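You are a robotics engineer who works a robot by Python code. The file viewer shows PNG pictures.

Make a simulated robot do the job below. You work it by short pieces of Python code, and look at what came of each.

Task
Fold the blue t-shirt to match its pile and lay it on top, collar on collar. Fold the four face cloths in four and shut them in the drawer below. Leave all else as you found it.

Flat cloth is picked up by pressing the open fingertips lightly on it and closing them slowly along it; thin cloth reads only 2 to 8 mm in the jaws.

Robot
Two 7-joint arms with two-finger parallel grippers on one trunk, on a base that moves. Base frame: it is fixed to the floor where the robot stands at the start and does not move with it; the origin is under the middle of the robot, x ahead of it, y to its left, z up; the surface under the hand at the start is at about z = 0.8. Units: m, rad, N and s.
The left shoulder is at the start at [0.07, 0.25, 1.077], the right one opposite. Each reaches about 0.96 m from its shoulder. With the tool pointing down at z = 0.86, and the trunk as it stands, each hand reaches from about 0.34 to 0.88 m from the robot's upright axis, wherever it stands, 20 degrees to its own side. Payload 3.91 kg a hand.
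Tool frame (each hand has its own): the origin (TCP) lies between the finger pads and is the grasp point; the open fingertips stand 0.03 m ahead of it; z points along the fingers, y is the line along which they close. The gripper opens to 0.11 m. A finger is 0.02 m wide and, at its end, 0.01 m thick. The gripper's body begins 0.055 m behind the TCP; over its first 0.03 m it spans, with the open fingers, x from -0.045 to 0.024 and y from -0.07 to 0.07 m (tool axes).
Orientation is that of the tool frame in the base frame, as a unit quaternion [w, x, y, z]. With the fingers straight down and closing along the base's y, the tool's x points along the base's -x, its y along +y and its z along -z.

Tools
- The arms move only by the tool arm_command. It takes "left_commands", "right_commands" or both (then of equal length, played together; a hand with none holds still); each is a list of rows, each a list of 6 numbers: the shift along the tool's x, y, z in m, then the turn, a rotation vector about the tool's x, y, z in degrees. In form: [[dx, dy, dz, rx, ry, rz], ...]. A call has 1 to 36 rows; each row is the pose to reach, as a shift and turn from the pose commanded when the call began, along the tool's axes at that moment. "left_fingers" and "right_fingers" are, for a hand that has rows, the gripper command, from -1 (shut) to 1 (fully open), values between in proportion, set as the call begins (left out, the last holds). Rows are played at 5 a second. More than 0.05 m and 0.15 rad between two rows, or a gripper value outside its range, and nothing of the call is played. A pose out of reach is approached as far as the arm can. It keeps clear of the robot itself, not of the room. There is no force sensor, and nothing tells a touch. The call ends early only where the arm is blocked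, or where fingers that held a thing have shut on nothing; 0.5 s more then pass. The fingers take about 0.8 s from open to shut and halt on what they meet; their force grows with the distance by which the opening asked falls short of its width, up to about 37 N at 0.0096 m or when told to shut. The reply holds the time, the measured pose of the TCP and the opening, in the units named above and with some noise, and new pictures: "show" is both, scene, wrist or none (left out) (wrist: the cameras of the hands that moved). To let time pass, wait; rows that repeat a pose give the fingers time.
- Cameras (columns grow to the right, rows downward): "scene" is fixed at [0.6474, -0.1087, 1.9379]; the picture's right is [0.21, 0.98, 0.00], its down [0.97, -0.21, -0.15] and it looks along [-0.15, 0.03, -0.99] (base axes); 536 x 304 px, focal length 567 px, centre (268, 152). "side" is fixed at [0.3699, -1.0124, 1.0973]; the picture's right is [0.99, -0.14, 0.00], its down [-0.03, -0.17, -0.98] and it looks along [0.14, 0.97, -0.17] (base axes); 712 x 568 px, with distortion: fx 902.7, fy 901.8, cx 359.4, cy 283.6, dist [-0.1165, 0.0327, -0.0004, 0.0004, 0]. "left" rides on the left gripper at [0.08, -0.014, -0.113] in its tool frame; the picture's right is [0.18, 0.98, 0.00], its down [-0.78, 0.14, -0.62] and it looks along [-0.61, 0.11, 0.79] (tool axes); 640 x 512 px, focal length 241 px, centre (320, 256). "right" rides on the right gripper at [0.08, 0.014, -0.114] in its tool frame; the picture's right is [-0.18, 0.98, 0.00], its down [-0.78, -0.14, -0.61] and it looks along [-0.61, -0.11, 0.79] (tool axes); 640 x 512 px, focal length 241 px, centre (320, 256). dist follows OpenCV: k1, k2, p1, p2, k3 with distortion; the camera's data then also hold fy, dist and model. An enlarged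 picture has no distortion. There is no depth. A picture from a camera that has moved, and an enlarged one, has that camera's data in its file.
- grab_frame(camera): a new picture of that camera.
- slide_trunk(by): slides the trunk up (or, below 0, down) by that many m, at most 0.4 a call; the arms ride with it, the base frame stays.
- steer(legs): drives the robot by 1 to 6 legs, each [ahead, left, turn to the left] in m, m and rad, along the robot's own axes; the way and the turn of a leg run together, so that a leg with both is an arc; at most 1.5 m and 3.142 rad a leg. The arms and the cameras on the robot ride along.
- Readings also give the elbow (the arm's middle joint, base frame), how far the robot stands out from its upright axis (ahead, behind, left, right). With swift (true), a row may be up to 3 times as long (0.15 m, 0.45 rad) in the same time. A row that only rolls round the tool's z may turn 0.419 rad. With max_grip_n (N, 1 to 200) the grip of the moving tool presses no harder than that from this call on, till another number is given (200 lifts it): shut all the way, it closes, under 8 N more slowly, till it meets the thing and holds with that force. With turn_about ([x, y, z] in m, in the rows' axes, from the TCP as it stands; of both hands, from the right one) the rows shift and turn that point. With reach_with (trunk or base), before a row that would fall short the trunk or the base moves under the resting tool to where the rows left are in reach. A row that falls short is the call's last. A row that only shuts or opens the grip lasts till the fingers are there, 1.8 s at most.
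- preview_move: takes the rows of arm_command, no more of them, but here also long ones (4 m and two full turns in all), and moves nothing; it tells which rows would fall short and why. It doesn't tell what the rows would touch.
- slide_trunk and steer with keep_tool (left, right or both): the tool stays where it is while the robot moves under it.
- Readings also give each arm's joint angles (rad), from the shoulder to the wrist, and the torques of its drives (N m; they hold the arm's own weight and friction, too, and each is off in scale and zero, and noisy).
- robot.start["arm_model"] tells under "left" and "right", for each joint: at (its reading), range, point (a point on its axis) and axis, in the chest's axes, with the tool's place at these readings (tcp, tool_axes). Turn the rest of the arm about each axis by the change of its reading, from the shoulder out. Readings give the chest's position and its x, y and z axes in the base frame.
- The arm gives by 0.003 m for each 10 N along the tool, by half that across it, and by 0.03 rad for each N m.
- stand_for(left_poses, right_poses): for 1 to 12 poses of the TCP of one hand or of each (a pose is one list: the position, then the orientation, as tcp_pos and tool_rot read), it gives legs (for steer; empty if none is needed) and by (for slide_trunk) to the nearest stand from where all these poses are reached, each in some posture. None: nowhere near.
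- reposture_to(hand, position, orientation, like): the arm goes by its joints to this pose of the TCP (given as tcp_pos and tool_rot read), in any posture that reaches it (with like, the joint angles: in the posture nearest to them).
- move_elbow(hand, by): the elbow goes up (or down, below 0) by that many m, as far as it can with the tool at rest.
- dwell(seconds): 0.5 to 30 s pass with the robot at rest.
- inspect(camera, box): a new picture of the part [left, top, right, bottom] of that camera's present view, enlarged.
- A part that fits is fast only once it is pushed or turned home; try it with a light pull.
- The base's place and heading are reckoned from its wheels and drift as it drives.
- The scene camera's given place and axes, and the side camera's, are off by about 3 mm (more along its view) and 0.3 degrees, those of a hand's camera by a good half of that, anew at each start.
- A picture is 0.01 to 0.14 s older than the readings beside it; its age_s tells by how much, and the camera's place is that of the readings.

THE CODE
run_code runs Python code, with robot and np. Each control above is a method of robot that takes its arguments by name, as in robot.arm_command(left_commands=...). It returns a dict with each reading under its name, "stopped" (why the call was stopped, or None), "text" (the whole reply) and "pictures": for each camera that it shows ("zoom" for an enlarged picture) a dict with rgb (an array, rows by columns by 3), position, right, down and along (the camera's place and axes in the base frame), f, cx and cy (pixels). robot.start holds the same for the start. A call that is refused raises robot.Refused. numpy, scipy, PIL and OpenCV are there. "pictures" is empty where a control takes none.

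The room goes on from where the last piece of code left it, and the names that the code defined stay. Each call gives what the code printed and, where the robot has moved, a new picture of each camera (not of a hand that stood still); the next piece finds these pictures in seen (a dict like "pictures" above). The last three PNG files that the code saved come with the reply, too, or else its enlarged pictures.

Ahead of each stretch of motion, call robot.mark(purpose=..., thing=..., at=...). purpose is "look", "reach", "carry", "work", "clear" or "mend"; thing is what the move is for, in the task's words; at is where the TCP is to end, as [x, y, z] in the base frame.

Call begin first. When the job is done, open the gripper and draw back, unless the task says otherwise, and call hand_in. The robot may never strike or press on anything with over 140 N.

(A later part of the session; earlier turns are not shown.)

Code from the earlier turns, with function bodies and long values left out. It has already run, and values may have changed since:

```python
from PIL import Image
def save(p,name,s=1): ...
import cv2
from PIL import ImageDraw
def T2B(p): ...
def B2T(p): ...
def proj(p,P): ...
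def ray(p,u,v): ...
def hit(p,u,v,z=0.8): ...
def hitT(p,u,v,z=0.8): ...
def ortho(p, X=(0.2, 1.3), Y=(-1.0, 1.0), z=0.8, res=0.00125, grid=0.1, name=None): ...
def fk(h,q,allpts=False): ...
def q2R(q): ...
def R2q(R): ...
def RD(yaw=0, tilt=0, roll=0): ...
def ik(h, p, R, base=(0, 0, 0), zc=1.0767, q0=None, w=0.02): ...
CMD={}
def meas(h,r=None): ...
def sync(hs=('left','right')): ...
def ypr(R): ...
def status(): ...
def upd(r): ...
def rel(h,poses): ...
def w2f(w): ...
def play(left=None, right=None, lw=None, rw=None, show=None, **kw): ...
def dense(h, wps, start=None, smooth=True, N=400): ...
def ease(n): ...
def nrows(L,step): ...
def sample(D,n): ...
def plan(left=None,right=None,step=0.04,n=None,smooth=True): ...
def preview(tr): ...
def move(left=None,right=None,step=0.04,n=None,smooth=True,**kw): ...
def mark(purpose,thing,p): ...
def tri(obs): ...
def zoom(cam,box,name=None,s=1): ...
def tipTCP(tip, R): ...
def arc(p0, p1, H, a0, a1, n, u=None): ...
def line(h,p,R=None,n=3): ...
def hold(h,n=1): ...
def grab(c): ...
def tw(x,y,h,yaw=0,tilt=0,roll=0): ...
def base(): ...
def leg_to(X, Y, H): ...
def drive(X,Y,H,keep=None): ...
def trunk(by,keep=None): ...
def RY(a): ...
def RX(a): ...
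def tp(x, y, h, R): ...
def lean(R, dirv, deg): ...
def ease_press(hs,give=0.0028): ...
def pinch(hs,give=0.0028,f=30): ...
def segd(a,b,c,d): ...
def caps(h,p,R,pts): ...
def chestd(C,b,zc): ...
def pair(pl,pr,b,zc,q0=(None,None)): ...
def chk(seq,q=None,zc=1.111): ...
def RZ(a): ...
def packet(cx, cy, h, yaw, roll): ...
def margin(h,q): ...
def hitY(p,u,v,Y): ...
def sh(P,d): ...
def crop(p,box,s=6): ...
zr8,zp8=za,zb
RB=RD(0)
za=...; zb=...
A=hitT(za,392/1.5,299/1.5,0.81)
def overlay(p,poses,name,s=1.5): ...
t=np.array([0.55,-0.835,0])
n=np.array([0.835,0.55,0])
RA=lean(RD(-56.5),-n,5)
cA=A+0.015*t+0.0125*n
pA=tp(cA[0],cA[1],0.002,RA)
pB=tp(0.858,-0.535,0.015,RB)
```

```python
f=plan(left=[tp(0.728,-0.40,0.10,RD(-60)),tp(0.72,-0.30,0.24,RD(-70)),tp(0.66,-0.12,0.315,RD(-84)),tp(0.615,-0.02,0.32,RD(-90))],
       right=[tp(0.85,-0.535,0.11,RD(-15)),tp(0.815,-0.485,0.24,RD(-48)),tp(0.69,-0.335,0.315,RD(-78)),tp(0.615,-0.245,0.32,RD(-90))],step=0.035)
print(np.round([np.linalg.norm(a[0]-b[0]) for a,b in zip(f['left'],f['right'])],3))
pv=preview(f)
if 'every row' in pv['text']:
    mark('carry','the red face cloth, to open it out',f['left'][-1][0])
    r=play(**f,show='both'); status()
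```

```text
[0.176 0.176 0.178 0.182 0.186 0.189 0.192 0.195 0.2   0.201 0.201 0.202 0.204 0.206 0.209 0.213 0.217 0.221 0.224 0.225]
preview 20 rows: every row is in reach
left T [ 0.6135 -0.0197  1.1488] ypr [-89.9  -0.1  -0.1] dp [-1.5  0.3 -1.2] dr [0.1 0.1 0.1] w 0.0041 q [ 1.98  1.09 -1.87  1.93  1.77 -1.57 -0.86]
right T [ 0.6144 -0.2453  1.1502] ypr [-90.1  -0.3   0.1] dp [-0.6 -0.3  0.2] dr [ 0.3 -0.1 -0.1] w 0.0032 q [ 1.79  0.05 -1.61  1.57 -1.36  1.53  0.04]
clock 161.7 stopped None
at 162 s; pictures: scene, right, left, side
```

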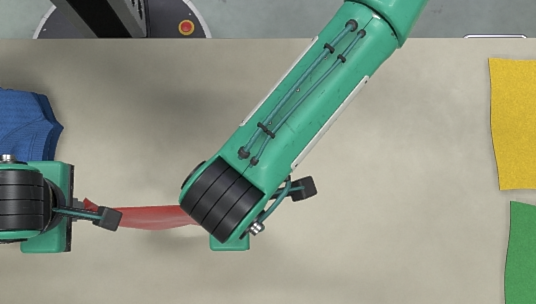

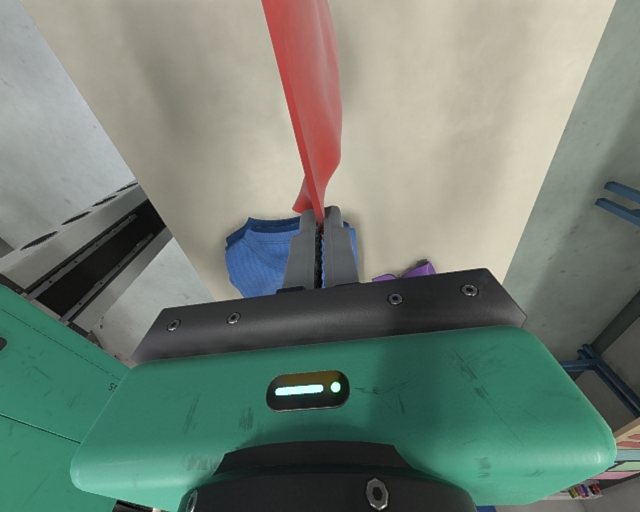

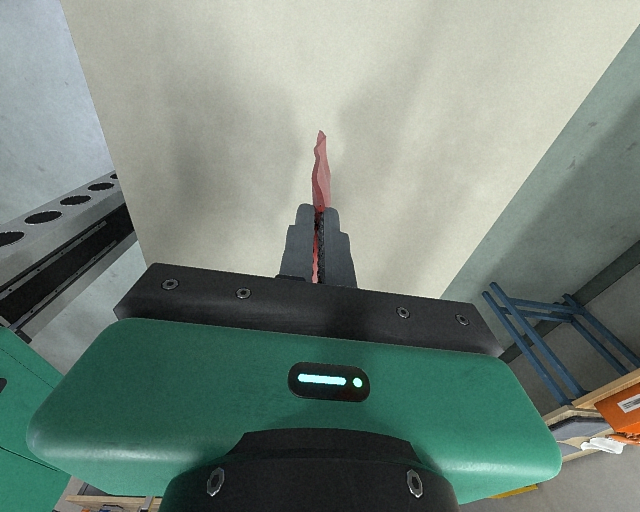

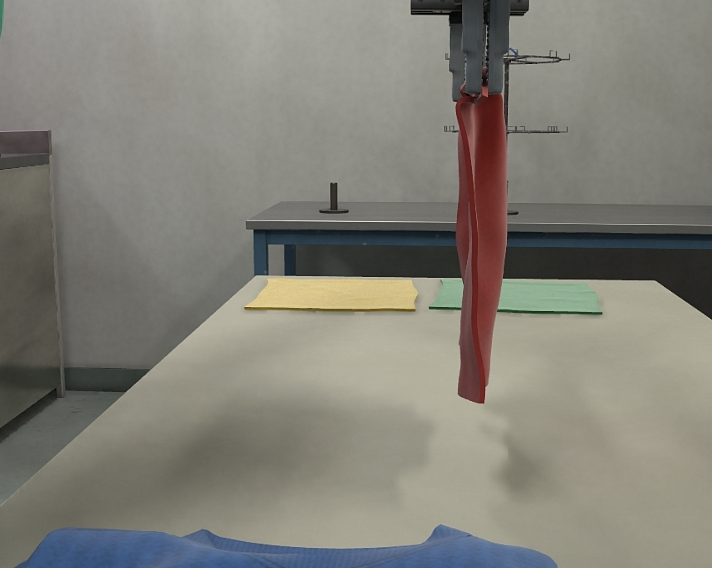

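```python
za=zoom('side',[400,60,560,190],'a.png',1.5); zb=zoom('scene',[70,170,230,260],'b.png',2); zc=zoom('side',[400,300,560,430],'c.png',1.2)
for Y in (-0.265,-0.245): print(hitY(seen['side'],484,403,Y),hitY(seen['side'],482,95,Y))
```

```text
[ 0.6246 -0.265   0.8941] [ 0.618  -0.265   1.1178]
[ 0.626  -0.245   0.8878] [ 0.6193 -0.245   1.1184]
at 164 s; pictures: a.png, b.png, c.png
```

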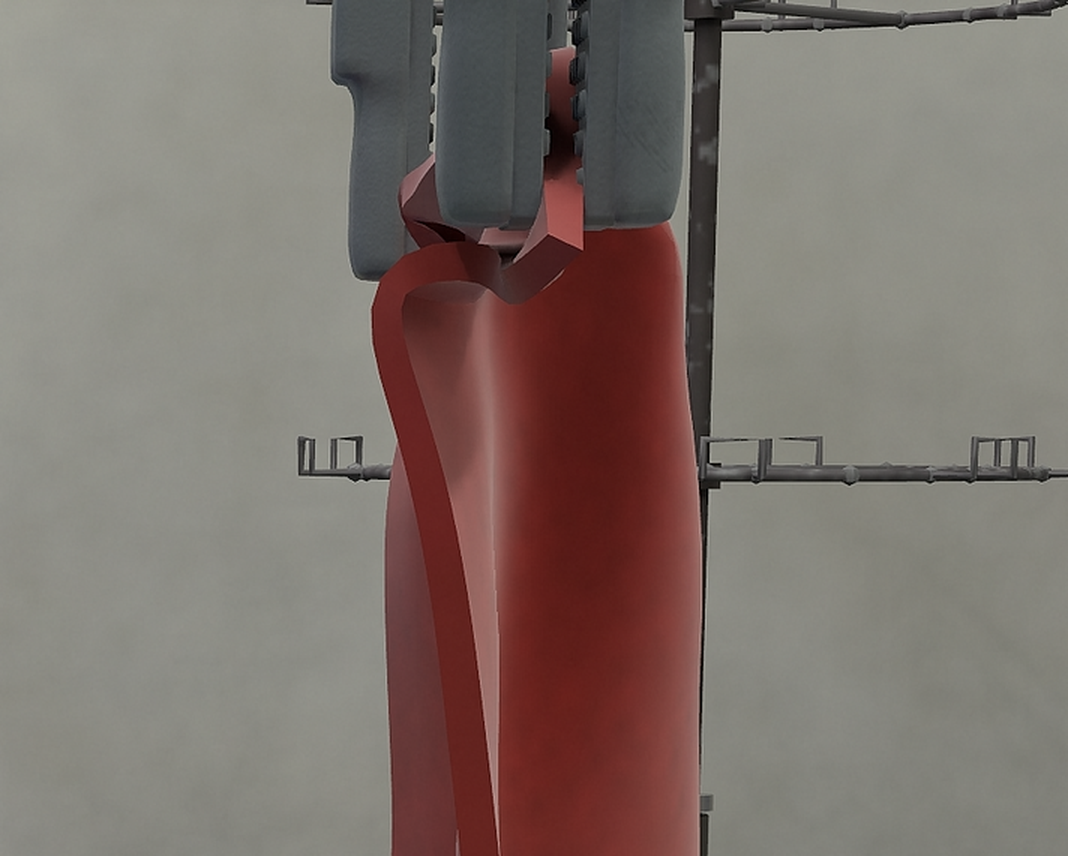

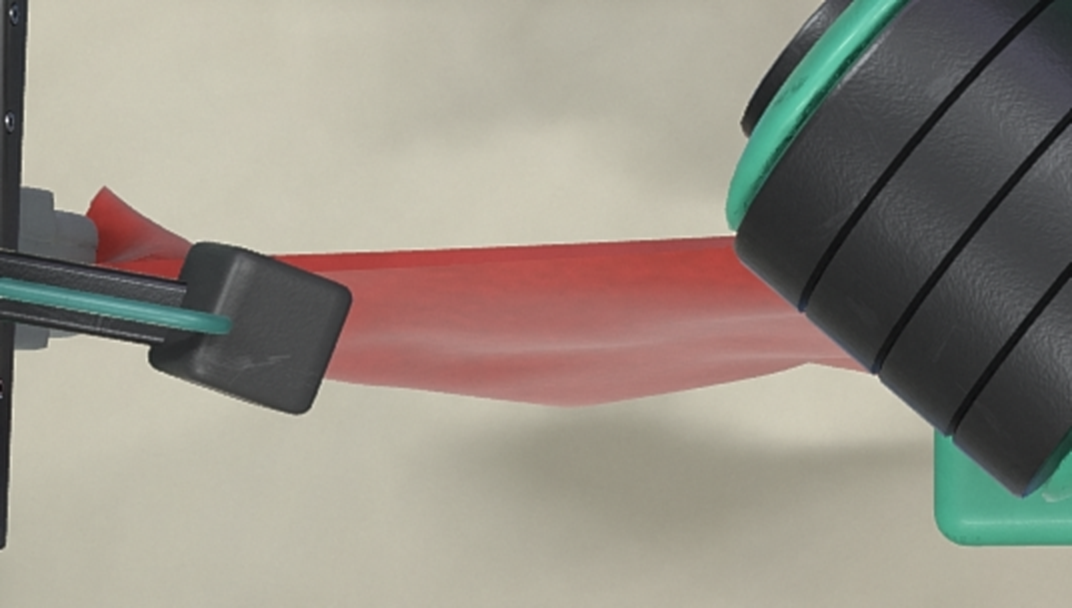

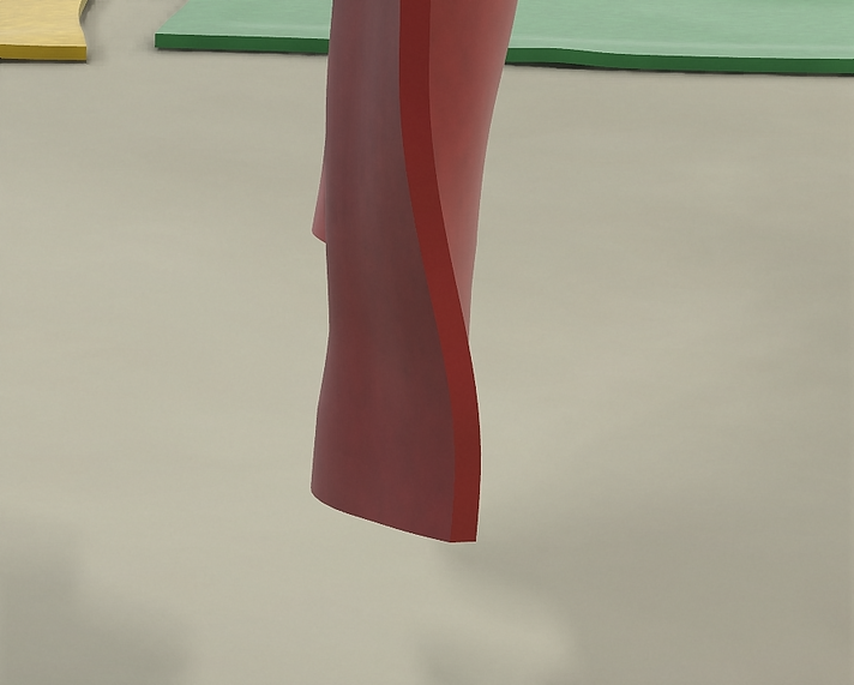

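```python
def edge2(x,h,tilt,yl,yr,yaw=-90,dx=0):
    R=RY(-tilt)@RD(yaw); return tp(x+dx,yl,h,R),tp(x-dx,yr,h,R)
W=[edge2(0.575,0.27,0,-0.02,-0.245),edge2(0.62,0.215,-3,-0.02,-0.245),edge2(0.70,0.145,-8,-0.02,-0.245),edge2(0.765,0.085,-8,-0.02,-0.245)]
f=plan(left=[w[0] for w in W],right=[w[1] for w in W],step=0.025)
pv=preview(f)
if 'every row' in pv['text']:
    mark('work','lay the red face cloth out and fold it in half',(0.60,-0.02,0.845))
    r=play(**f,show='both'); status()
    ortho(r['pictures']['scene'],X=(0.45,0.8),Y=(-0.35,0.1),z=0.805,res=0.0005,grid=0.02,name='a.png')
```

```text
preview 16 rows: every row is in reach
left T [ 0.7682 -0.0201  0.9138] ypr [-89.6  -0.1  -8.1] dp [-1.  -0.1 -0.9] dr [0.1 0.1 0.4] w 0.0041 q [ 1.53  0.66 -1.94  1.2   1.74 -1.32 -1.16]
right T [ 0.7687 -0.2444  0.9136] ypr [-89.9   0.1  -7.7] dp [-0.5  0.6 -1.1] dr [-0.1 -0.3  0.1] w 0.0029 q [ 1.41 -0.12 -1.77  0.82 -1.45  1.4  -0.53]
clock 167.8 stopped None
at 168 s; pictures: scene, right, left, side, a.png
```

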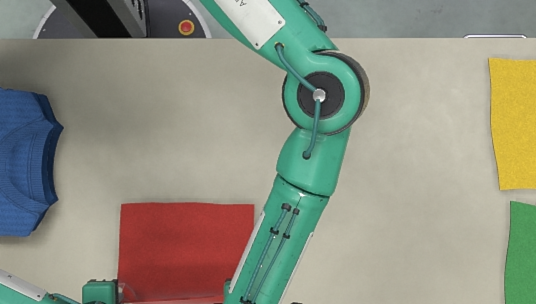

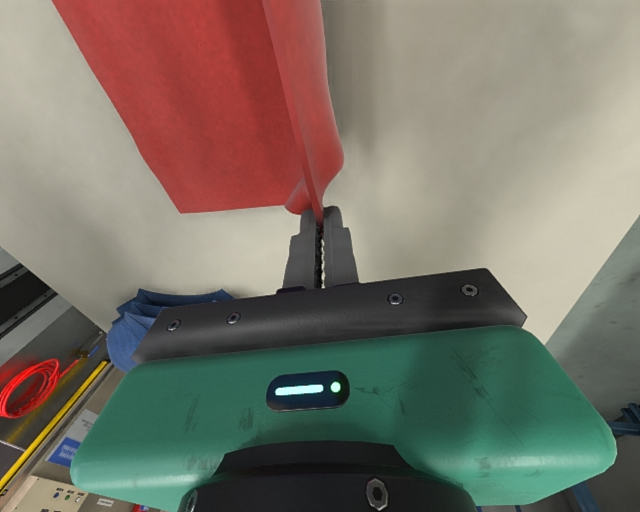

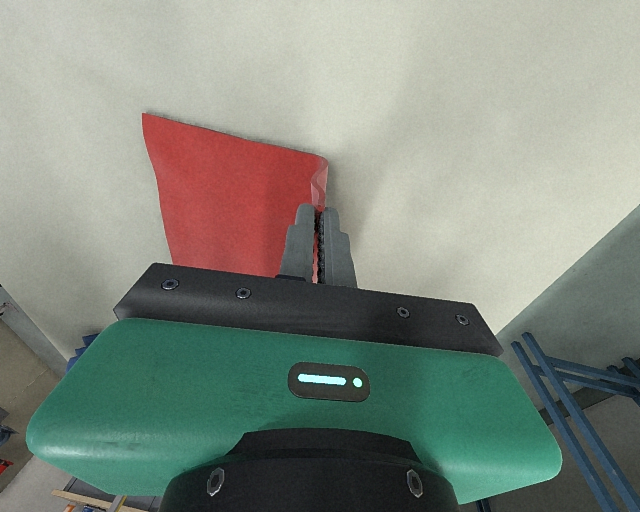

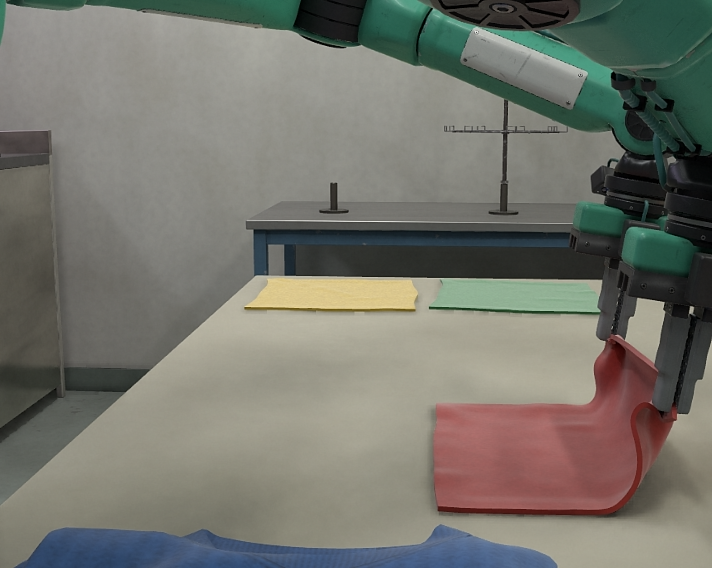

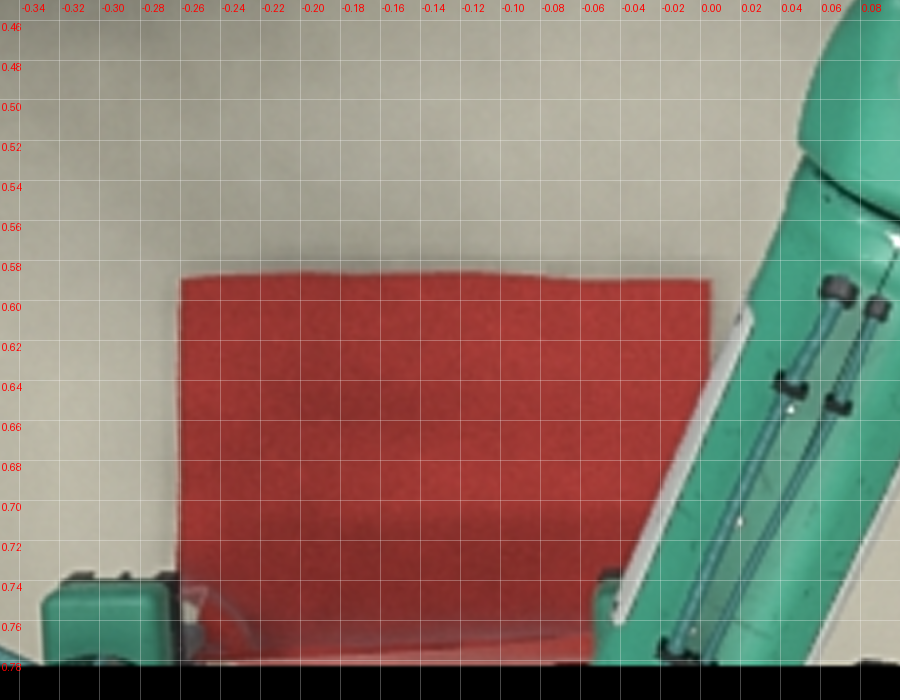

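```python
cl=hitT(seen['left'],143,113,0.807); cr=hitT(seen['right'],180,212,0.807); print(cl,cr)
X0l,X0r=cl[0],cr[0]; xm=(X0l+0.022+X0r+0.019)/2; dx=(X0l+0.022-X0r-0.019)/2
yl,yr=cl[1]-0.019,cl[1]-0.019-0.227
print(xm,dx,yl,yr)
W=[edge2(0.70,0.085,18,yl,yr,dx=dx),edge2(0.645,0.06,38,yl,yr,dx=dx),edge2(xm+0.003,0.026,50,yl,yr,dx=dx)]
f=plan(left=[w[0] for w in W],right=[w[1] for w in W],step=0.03)
pv=preview(f)
if 'every row' in pv['text']:
    r=play(**f,show='both'); status()
    ortho(r['pictures']['scene'],X=(0.45,0.8),Y=(-0.35,0.1),z=0.808,res=0.0005,grid=0.02,name='a.png'); zoom('side',[380,380,620,540],'b.png',1.5)
```

```text
[0.5886 0.0002 0.807 ] [ 0.5887 -0.2624  0.807 ]
0.6091661463555736 0.0014360369672210636 -0.018779214213770795 -0.2457792142137708
preview 13 rows: every row is in reach
left T [ 0.588  -0.0194  0.8441] ypr [-89.9   0.   50. ] dp [-2.7 -0.6 -1.2] dr [-0.   0.   0.1] w 0.0038 q [ 1.08  1.22 -1.93  2.08 -0.19 -0.78  0.18]
right T [ 0.587  -0.2452  0.8449] ypr [-89.9   0.3  50.1] dp [-0.7  0.5 -0.4] dr [-0.3 -0.1  0.1] w 0.0029 q [ 1.4  -0.23 -2.25  1.66 -2.54  1.54  0.8 ]
clock 170.9 stopped None
at 171 s; pictures: scene, right, left, side, a.png, b.png
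```

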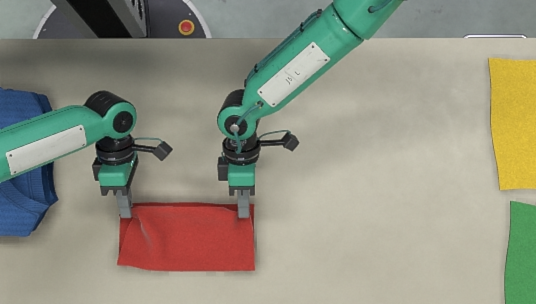

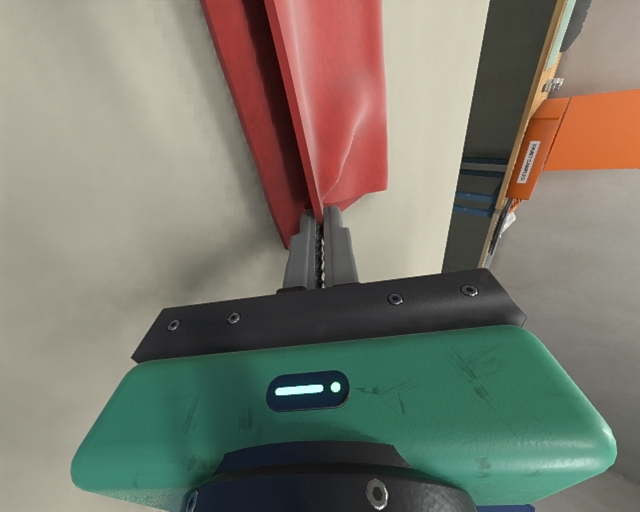

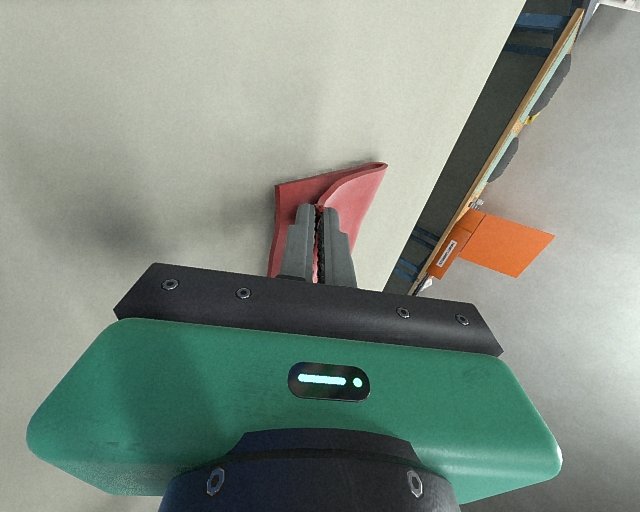

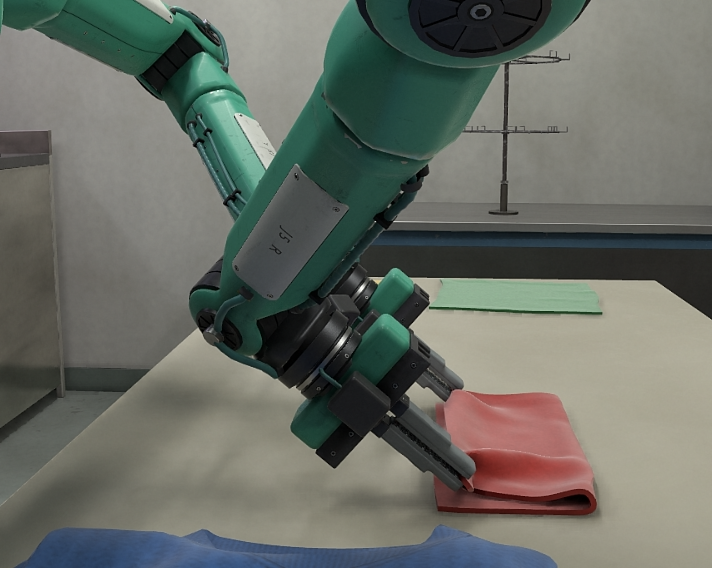

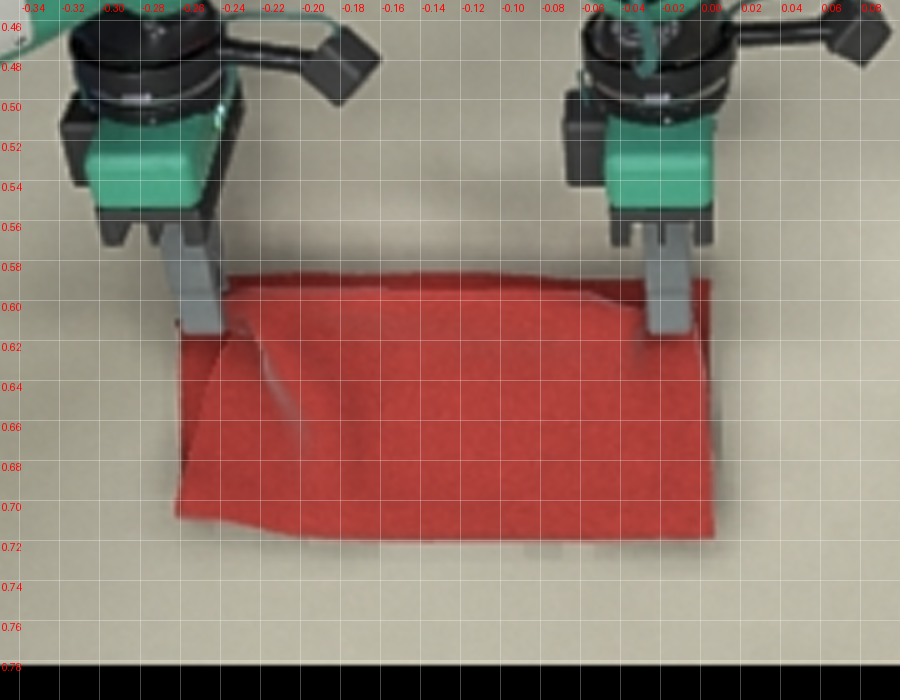

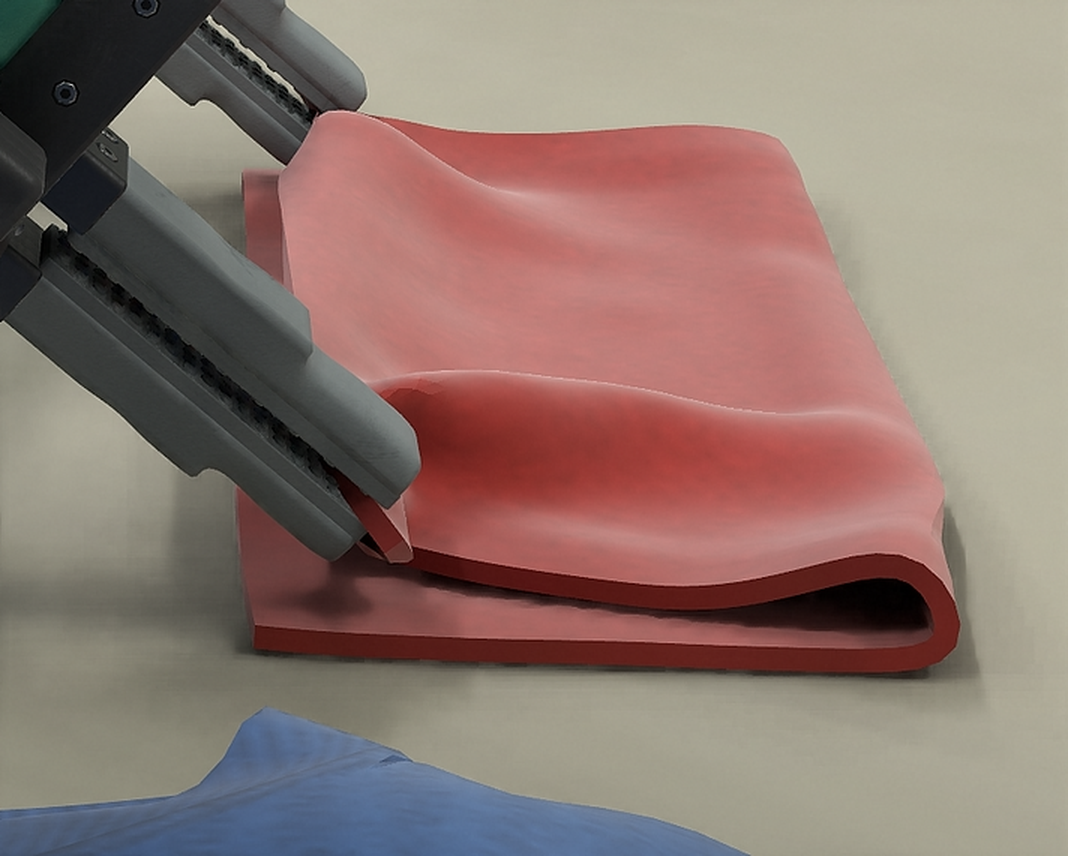

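```python
def release2(xm,yl,yr,dx=0,w=0.02):
    play(left=hold('left'),right=hold('right'),lw=w,rw=w)
W=[edge2(xm-0.03,0.045,46,yl,yr,dx=dx),edge2(xm-0.04,0.085,28,yl,yr,dx=dx),edge2(xm-0.01,0.125,5,yl,yr,dx=dx)]
mark('clear','let go of the red face cloth',W[-1][0][0])
release2(xm,yl,yr)
r=move(left=[w[0] for w in W],right=[w[1] for w in W],step=0.04,show='both'); status()
ortho(r['pictures']['scene'],X=(0.45,0.8),Y=(-0.35,0.1),z=0.808,res=0.0005,grid=0.02,name='a.png'); zoom('side',[380,380,620,540],'b.png',1.5)
```

```text
left T [ 0.5966 -0.0193  0.9545] ypr [-90.    0.2   4.8] dp [-1.3 -0.5 -0.4] dr [-0.2  0.2 -0. ] w 0.02 q [ 1.62  1.14 -1.96  2.    1.38 -1.19 -0.77]
right T [ 0.5941 -0.2455  0.9545] ypr [-89.9   0.1   5.2] dp [-1.   0.3 -0.4] dr [-0.1 -0.2  0.1] w 0.02 q [ 1.49  0.03 -1.79  1.64 -1.76  1.38  0.18]
clock 173.7 stopped None
at 174 s; pictures: scene, right, left, side, a.png, b.png
```

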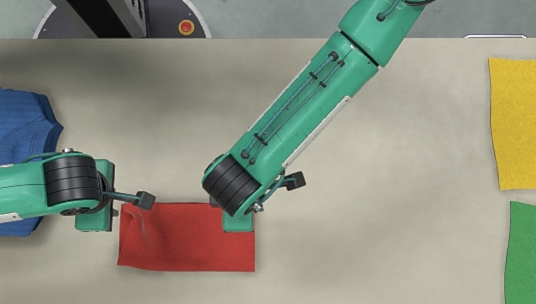

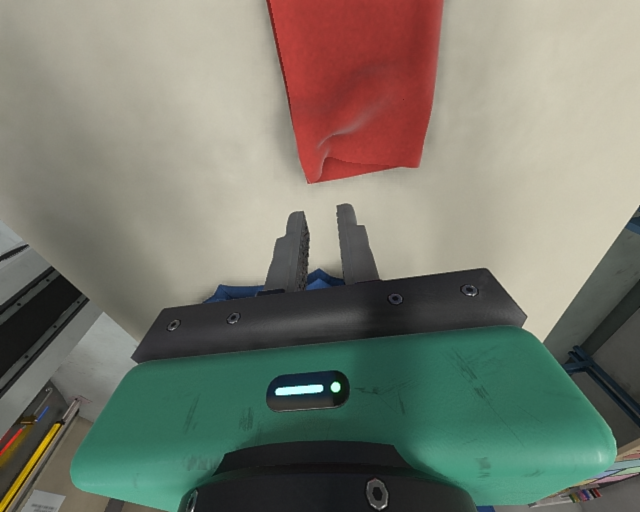

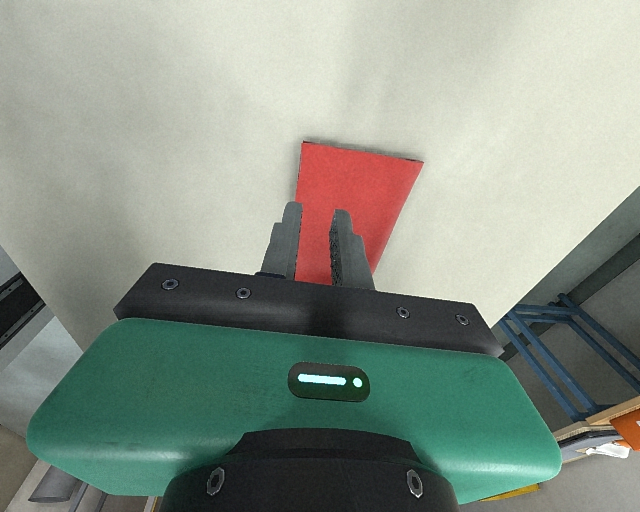

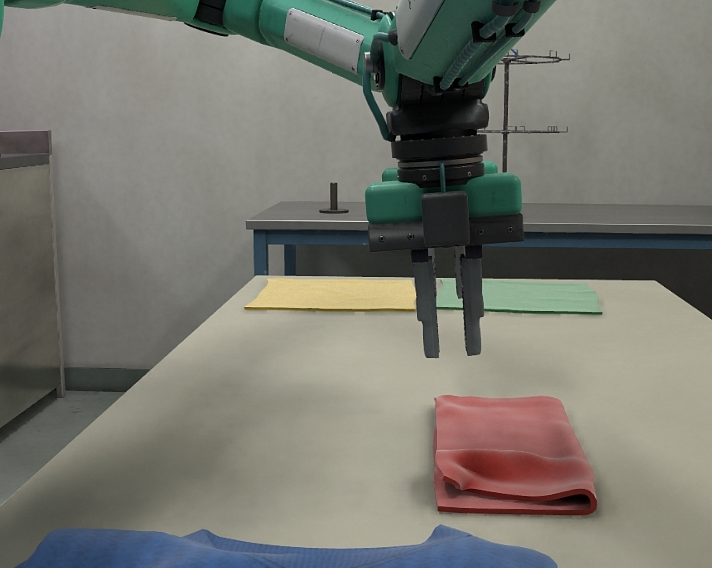

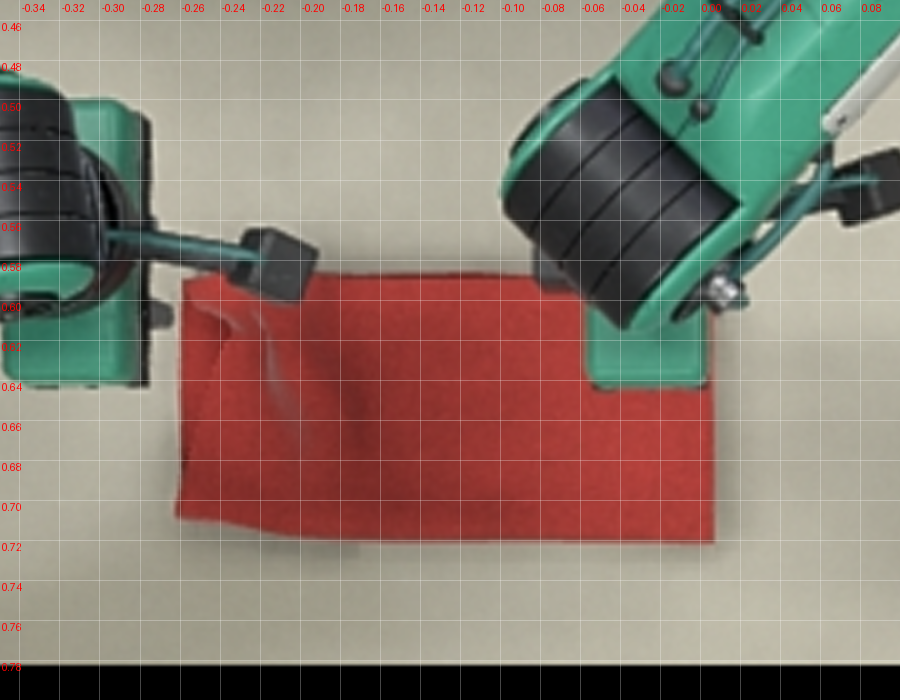

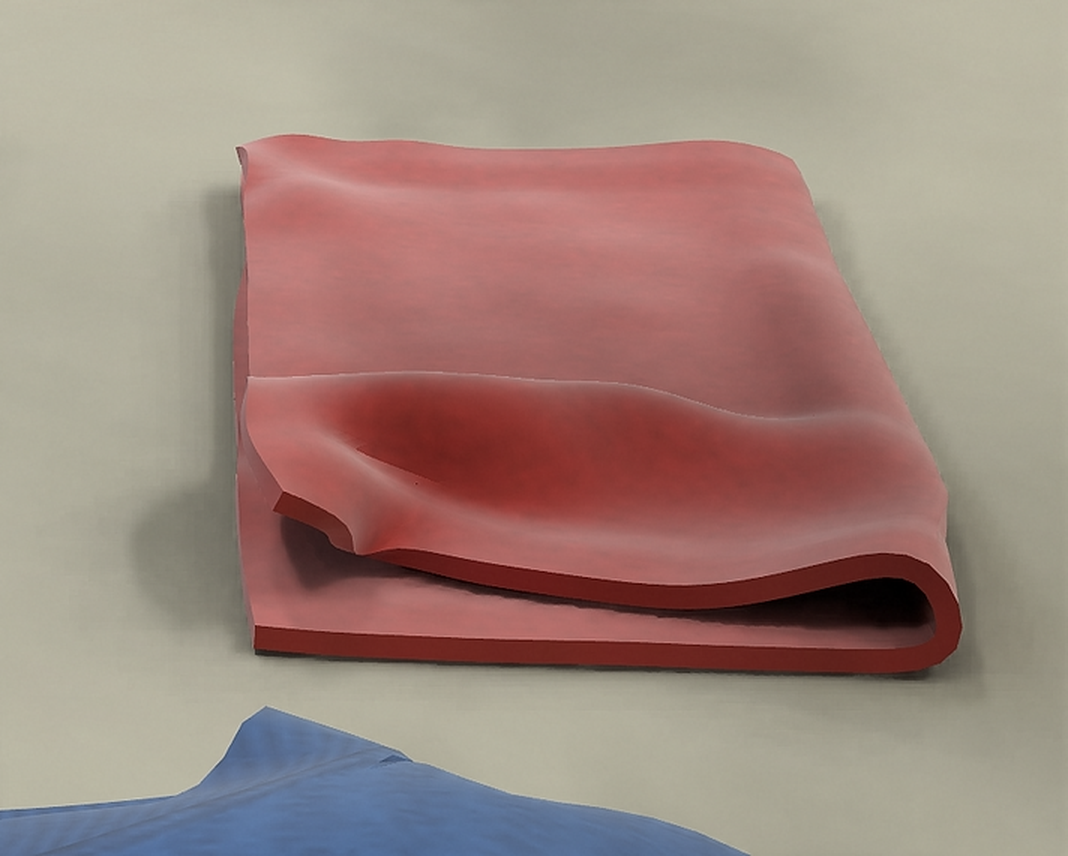

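```python
e1=hitT(seen['left'],303,142,0.812); e2=hitT(seen['left'],423,161,0.812); print(e1,e2)
R2=RX(-9)@RD(0); yE=(e1[1]+e2[1])/2; xC=(e1[0]+e2[0])/2-0.003
f=plan(left=[tp(xC-0.015,yE-0.016,0.085,RX(-5)@RD(-25)),tp(xC,yE-0.016,0.035,R2)],right=[tp(0.70,-0.43,0.17,RD(-50)),tp(0.80,-0.60,0.16,RD(-10))],step=0.048)
pv=preview(f)
if 'every row' in pv['text']:
    mark('reach','the red face cloth: its left end',(xC,yE-0.011,0.836))
    play(**f,lw=0.04,rw=0.036)
    r=play(left=line('left',*tp(xC,yE-0.016,0.004,R2),n=3),show='both'); status()
    zoom('left',[230,130,410,274],'b.png')
```

```text
[0.5874 0.0011 0.812 ] [0.7165 0.0027 0.812 ]
preview 12 rows: every row is in reach
Traceback (most recent call last):
  File "code69", line 8, in <module>
    play(**f,lw=0.04,rw=0.036)
    ~~~~^^^^^^^^^^^^^^^^^^^^^^
  File "code5", line 39, in play
    r=upd(robot.arm_command(**a))
          ~~~~~~~~~~~~~~~~~^^^^^
Refused: row 3 steps farther than a row can; nothing moved
at 174 s; pictures: scene, side
```

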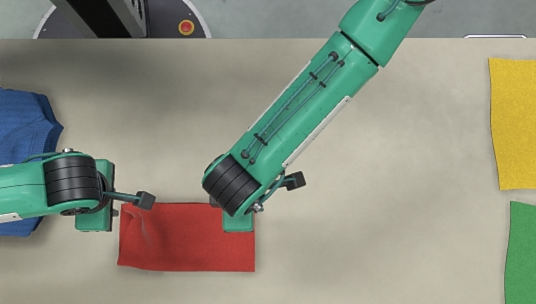

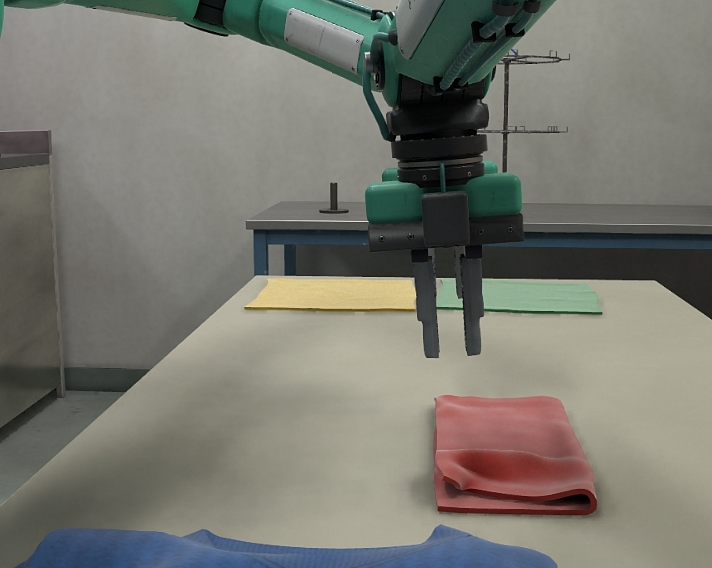

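```python
f=plan(left=[tp(xC-0.015,yE-0.016,0.085,RX(-5)@RD(-25)),tp(xC,yE-0.016,0.035,R2)],right=[tp(0.70,-0.43,0.17,RD(-50)),tp(0.80,-0.60,0.16,RD(-10))],step=0.044)
sv=dict(CMD); CMD['left']=f['left'][-1]; f['left']+=line('left',*tp(xC,yE-0.016,0.004,R2),n=3); CMD.update(sv)
r=play(**f,lw=0.04,rw=0.036,show='both'); status(); L10=r['pictures']
zoom('left',[230,130,410,274],'b.png'); zp=zoom('right',[130,30,430,270],'c.png',2)
```

```text
left T [ 0.6476 -0.01    0.8374] ypr [ 0.5 -0.  -8.5] dp [-1.3 -0.6  3.8] dr [0.5 0.  0.5] w 0.0397 q [ 1.37  0.98 -1.92  1.61  1.57 -0.99  0.52]
right T [ 0.7991 -0.6001  0.9896] ypr [-10.2  -0.    0.1] dp [-0.9 -0.1 -0.4] dr [ 0.1  0.  -0.2] w 0.036 q [ 1.58  0.72 -1.78  1.52 -1.56  1.36 -2.06]
clock 178.0 stopped None
at 178 s; pictures: scene, right, left, side, b.png, c.png
```

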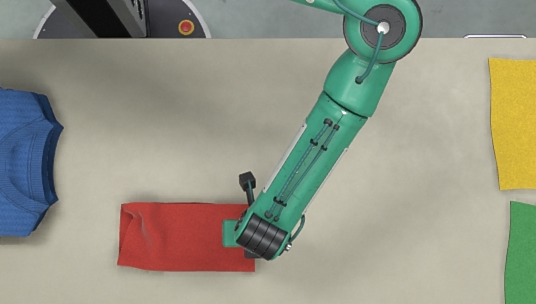

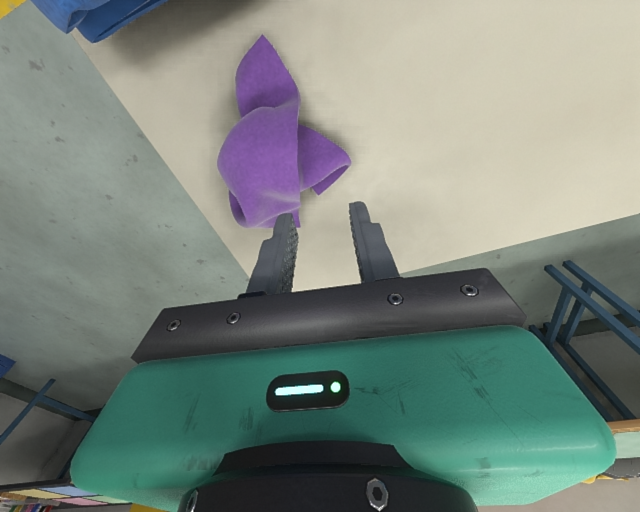

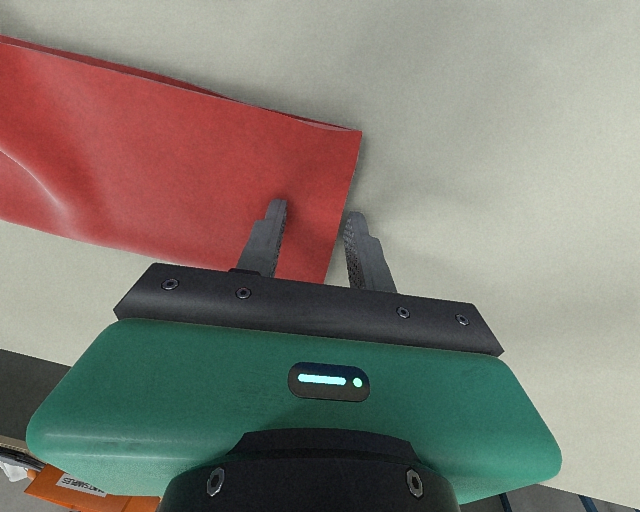

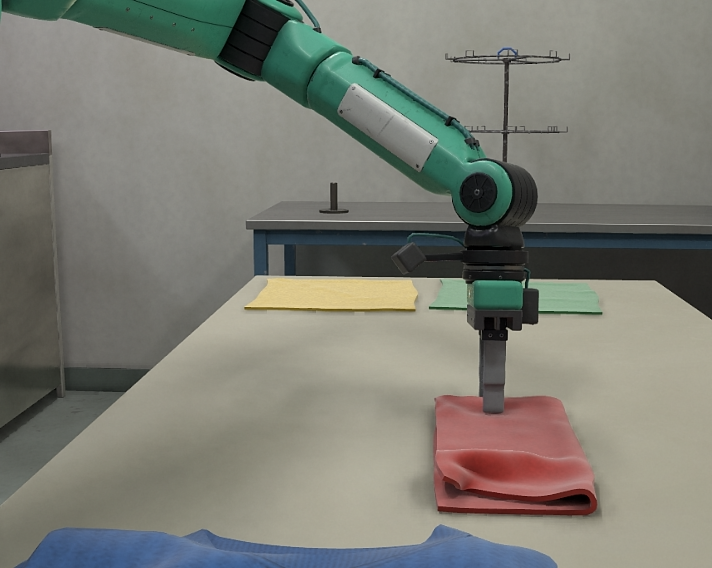

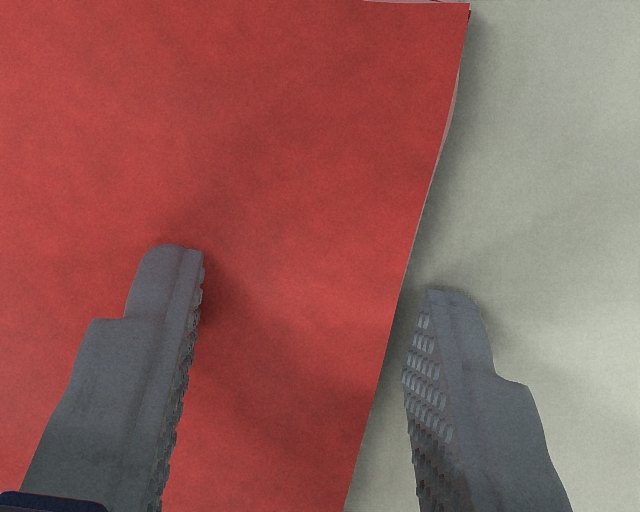

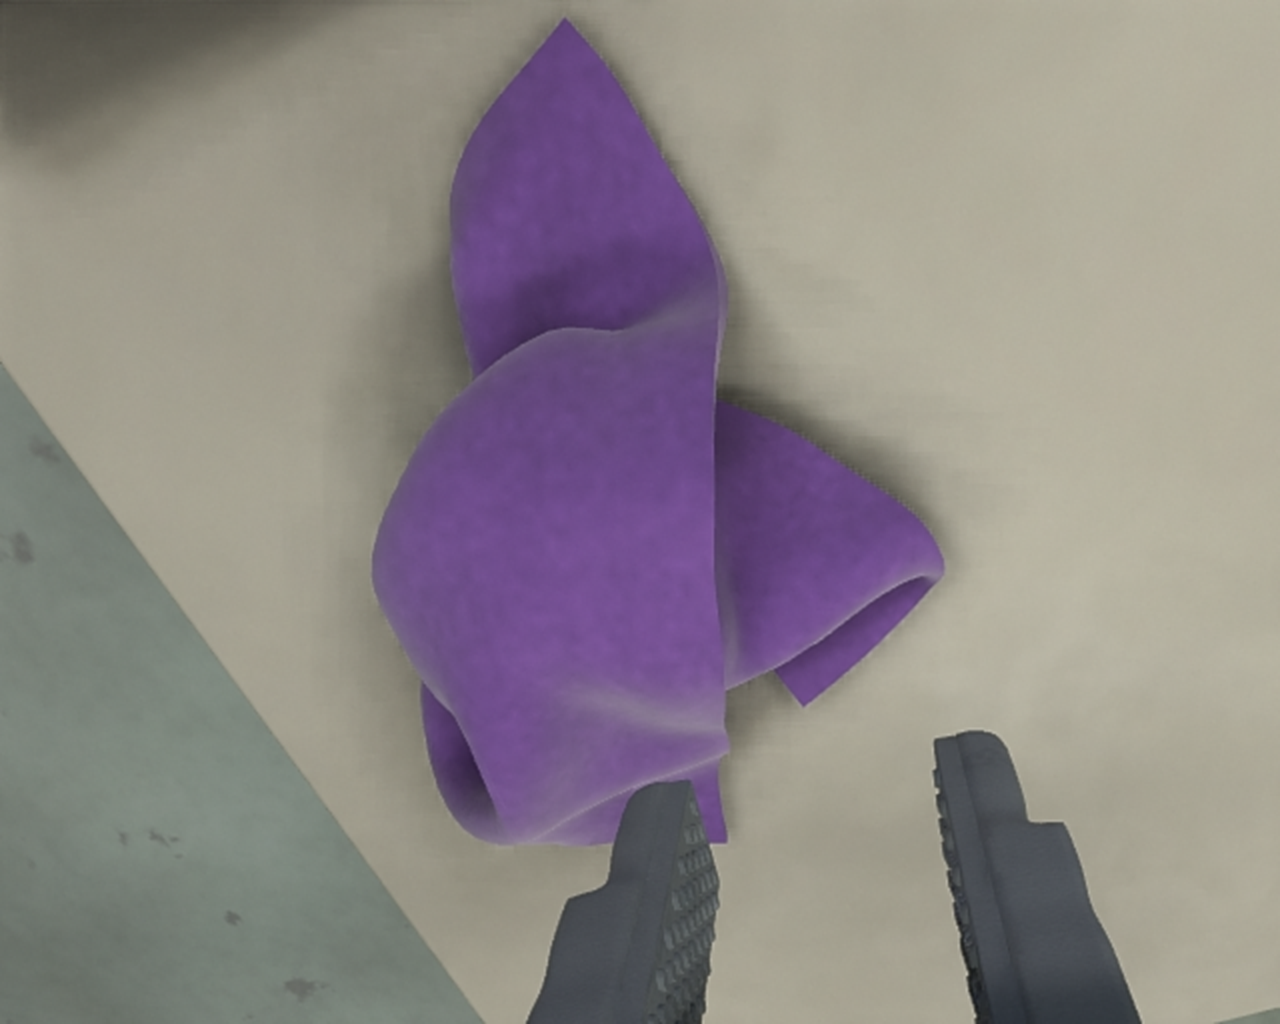

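```python
pinch(('left',),give=0.003,f=25); status()
def cmask(rgb,col):
    hsv=cv2.cvtColor(rgb,cv2.COLOR_RGB2HSV).astype(int); H,S,V=hsv[...,0],hsv[...,1],hsv[...,2]
    rng={'red':((H<8)|(H>170))&(S>70),'purple':(H>125)&(H<155)&(S>60),'yellow':(H>17)&(H<32)&(S>95),'green':(H>50)&(H<76)&(S>55)}[col]
    m=(rng&(V>40)).astype('u1'); m=cv2.morphologyEx(m,cv2.MORPH_OPEN,np.ones((3,3),'u1'))
    n,lab,st,_=cv2.connectedComponentsWithStats(m)
    return lab==(1+np.argmax(st[1:,4])) if n>1 else m>0
def extent(p,col,z,X=(0.2,1.05),Y=(-0.8,0.85),res=0.001):
    m=cmask(ortho(p,X=X,Y=Y,z=z,res=res,grid=0),col); i,j=np.nonzero(m)
    return np.c_[X[0]+(i+.5)*res,Y[0]+(j+.5)*res]
pts=extent(grab('scene'),'red',0.806)
print(pts.min(0),pts.max(0))
for x in (0.60,0.63,0.66,0.69):
    s=pts[np.abs(pts[:,0]-x)<0.003]; print(x,s[:,1].min())
```

```text
left T [ 0.648  -0.0113  0.8371] ypr [ 0.1  0.2 -9.2] dp [-0.9 -1.9  2.7] dr [-0.2 -0.2  0.1] w 0.0113 q [ 1.37  0.98 -1.91  1.61  1.57 -0.98  0.51]
right T [ 0.7993 -0.6001  0.9896] ypr [-10.2  -0.    0.1] dp [-0.7 -0.1 -0.4] dr [ 0.1  0.  -0.2] w 0.036 q [ 1.58  0.72 -1.78  1.52 -1.56  1.36 -2.06]
clock 181.0 stopped None
[ 0.5825 -0.2515] [0.7215 0.0165]
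0.6 -0.24950000000000006
0.63 -0.25050000000000006
0.66 -0.24950000000000006
0.69 -0.24950000000000006
at 181 s; pictures: scene, left, side
```

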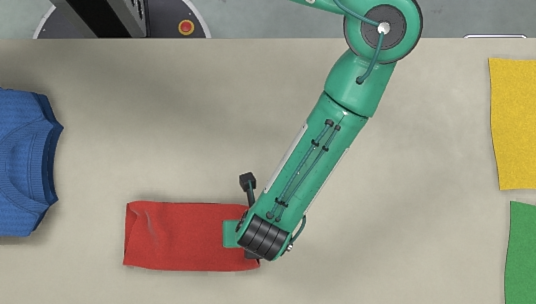

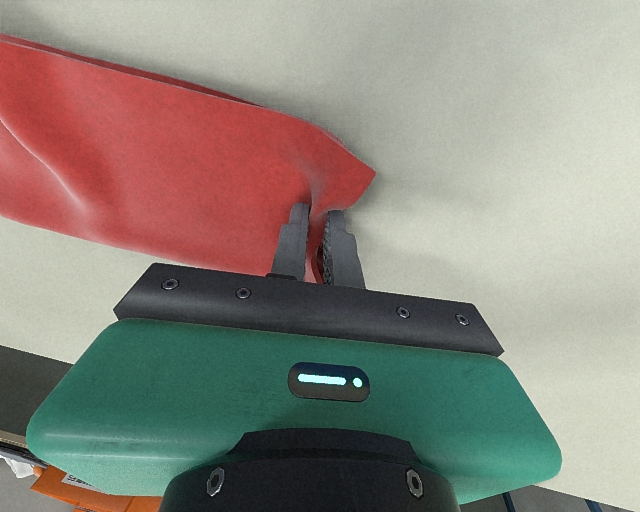

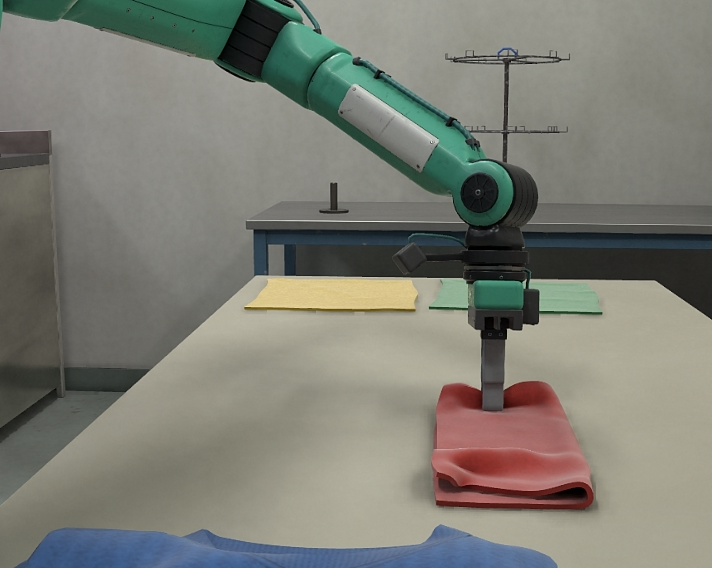

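```python
y0=-0.016; y1=-0.221
def fold2path(x,y0,y1,R,sg,hend=0.037):
    # sg=+1: toward -Y, sg=-1: toward +Y
    return [tp(x,y0+(y1-y0)*s,h,RX(sg*a)@R) for s,h,a in ((0.12,0.05,10),(0.42,0.088,27),(0.75,0.078,44),(1.0,hend,59))]
f=plan(left=fold2path(xC,y0,y1,R2,1),step=0.025)
pv=preview(f)
if 'every row' in pv['text']:
    mark('work','fold the red face cloth in four',f['left'][-1][0])
    r=play(**f,show='both'); status()
    zoom('left',[200,60,460,280],'b.png',1.5); zoom('scene',[80,180,240,290],'a.png',2)
```

```text
preview 15 rows: every row is in reach
left T [ 0.6485 -0.2449  0.8554] ypr [ 0.3 -0.1 49.8] dp [-0.5 -1.  -0.9] dr [-0.2  0.1  0.3] w 0.0107 q [ 1.42  0.1  -2.15  1.46  1.28 -1.82  1.38]
right T [ 0.8002 -0.6008  0.9891] ypr [-10.2  -0.    0.1] dp [ 0.2 -0.8 -0.9] dr [ 0.1  0.  -0.2] w 0.036 q [ 1.58  0.72 -1.78  1.52 -1.56  1.36 -2.06]
clock 185.0 stopped None
at 185 s; pictures: scene, left, side, b.png, a.png
```

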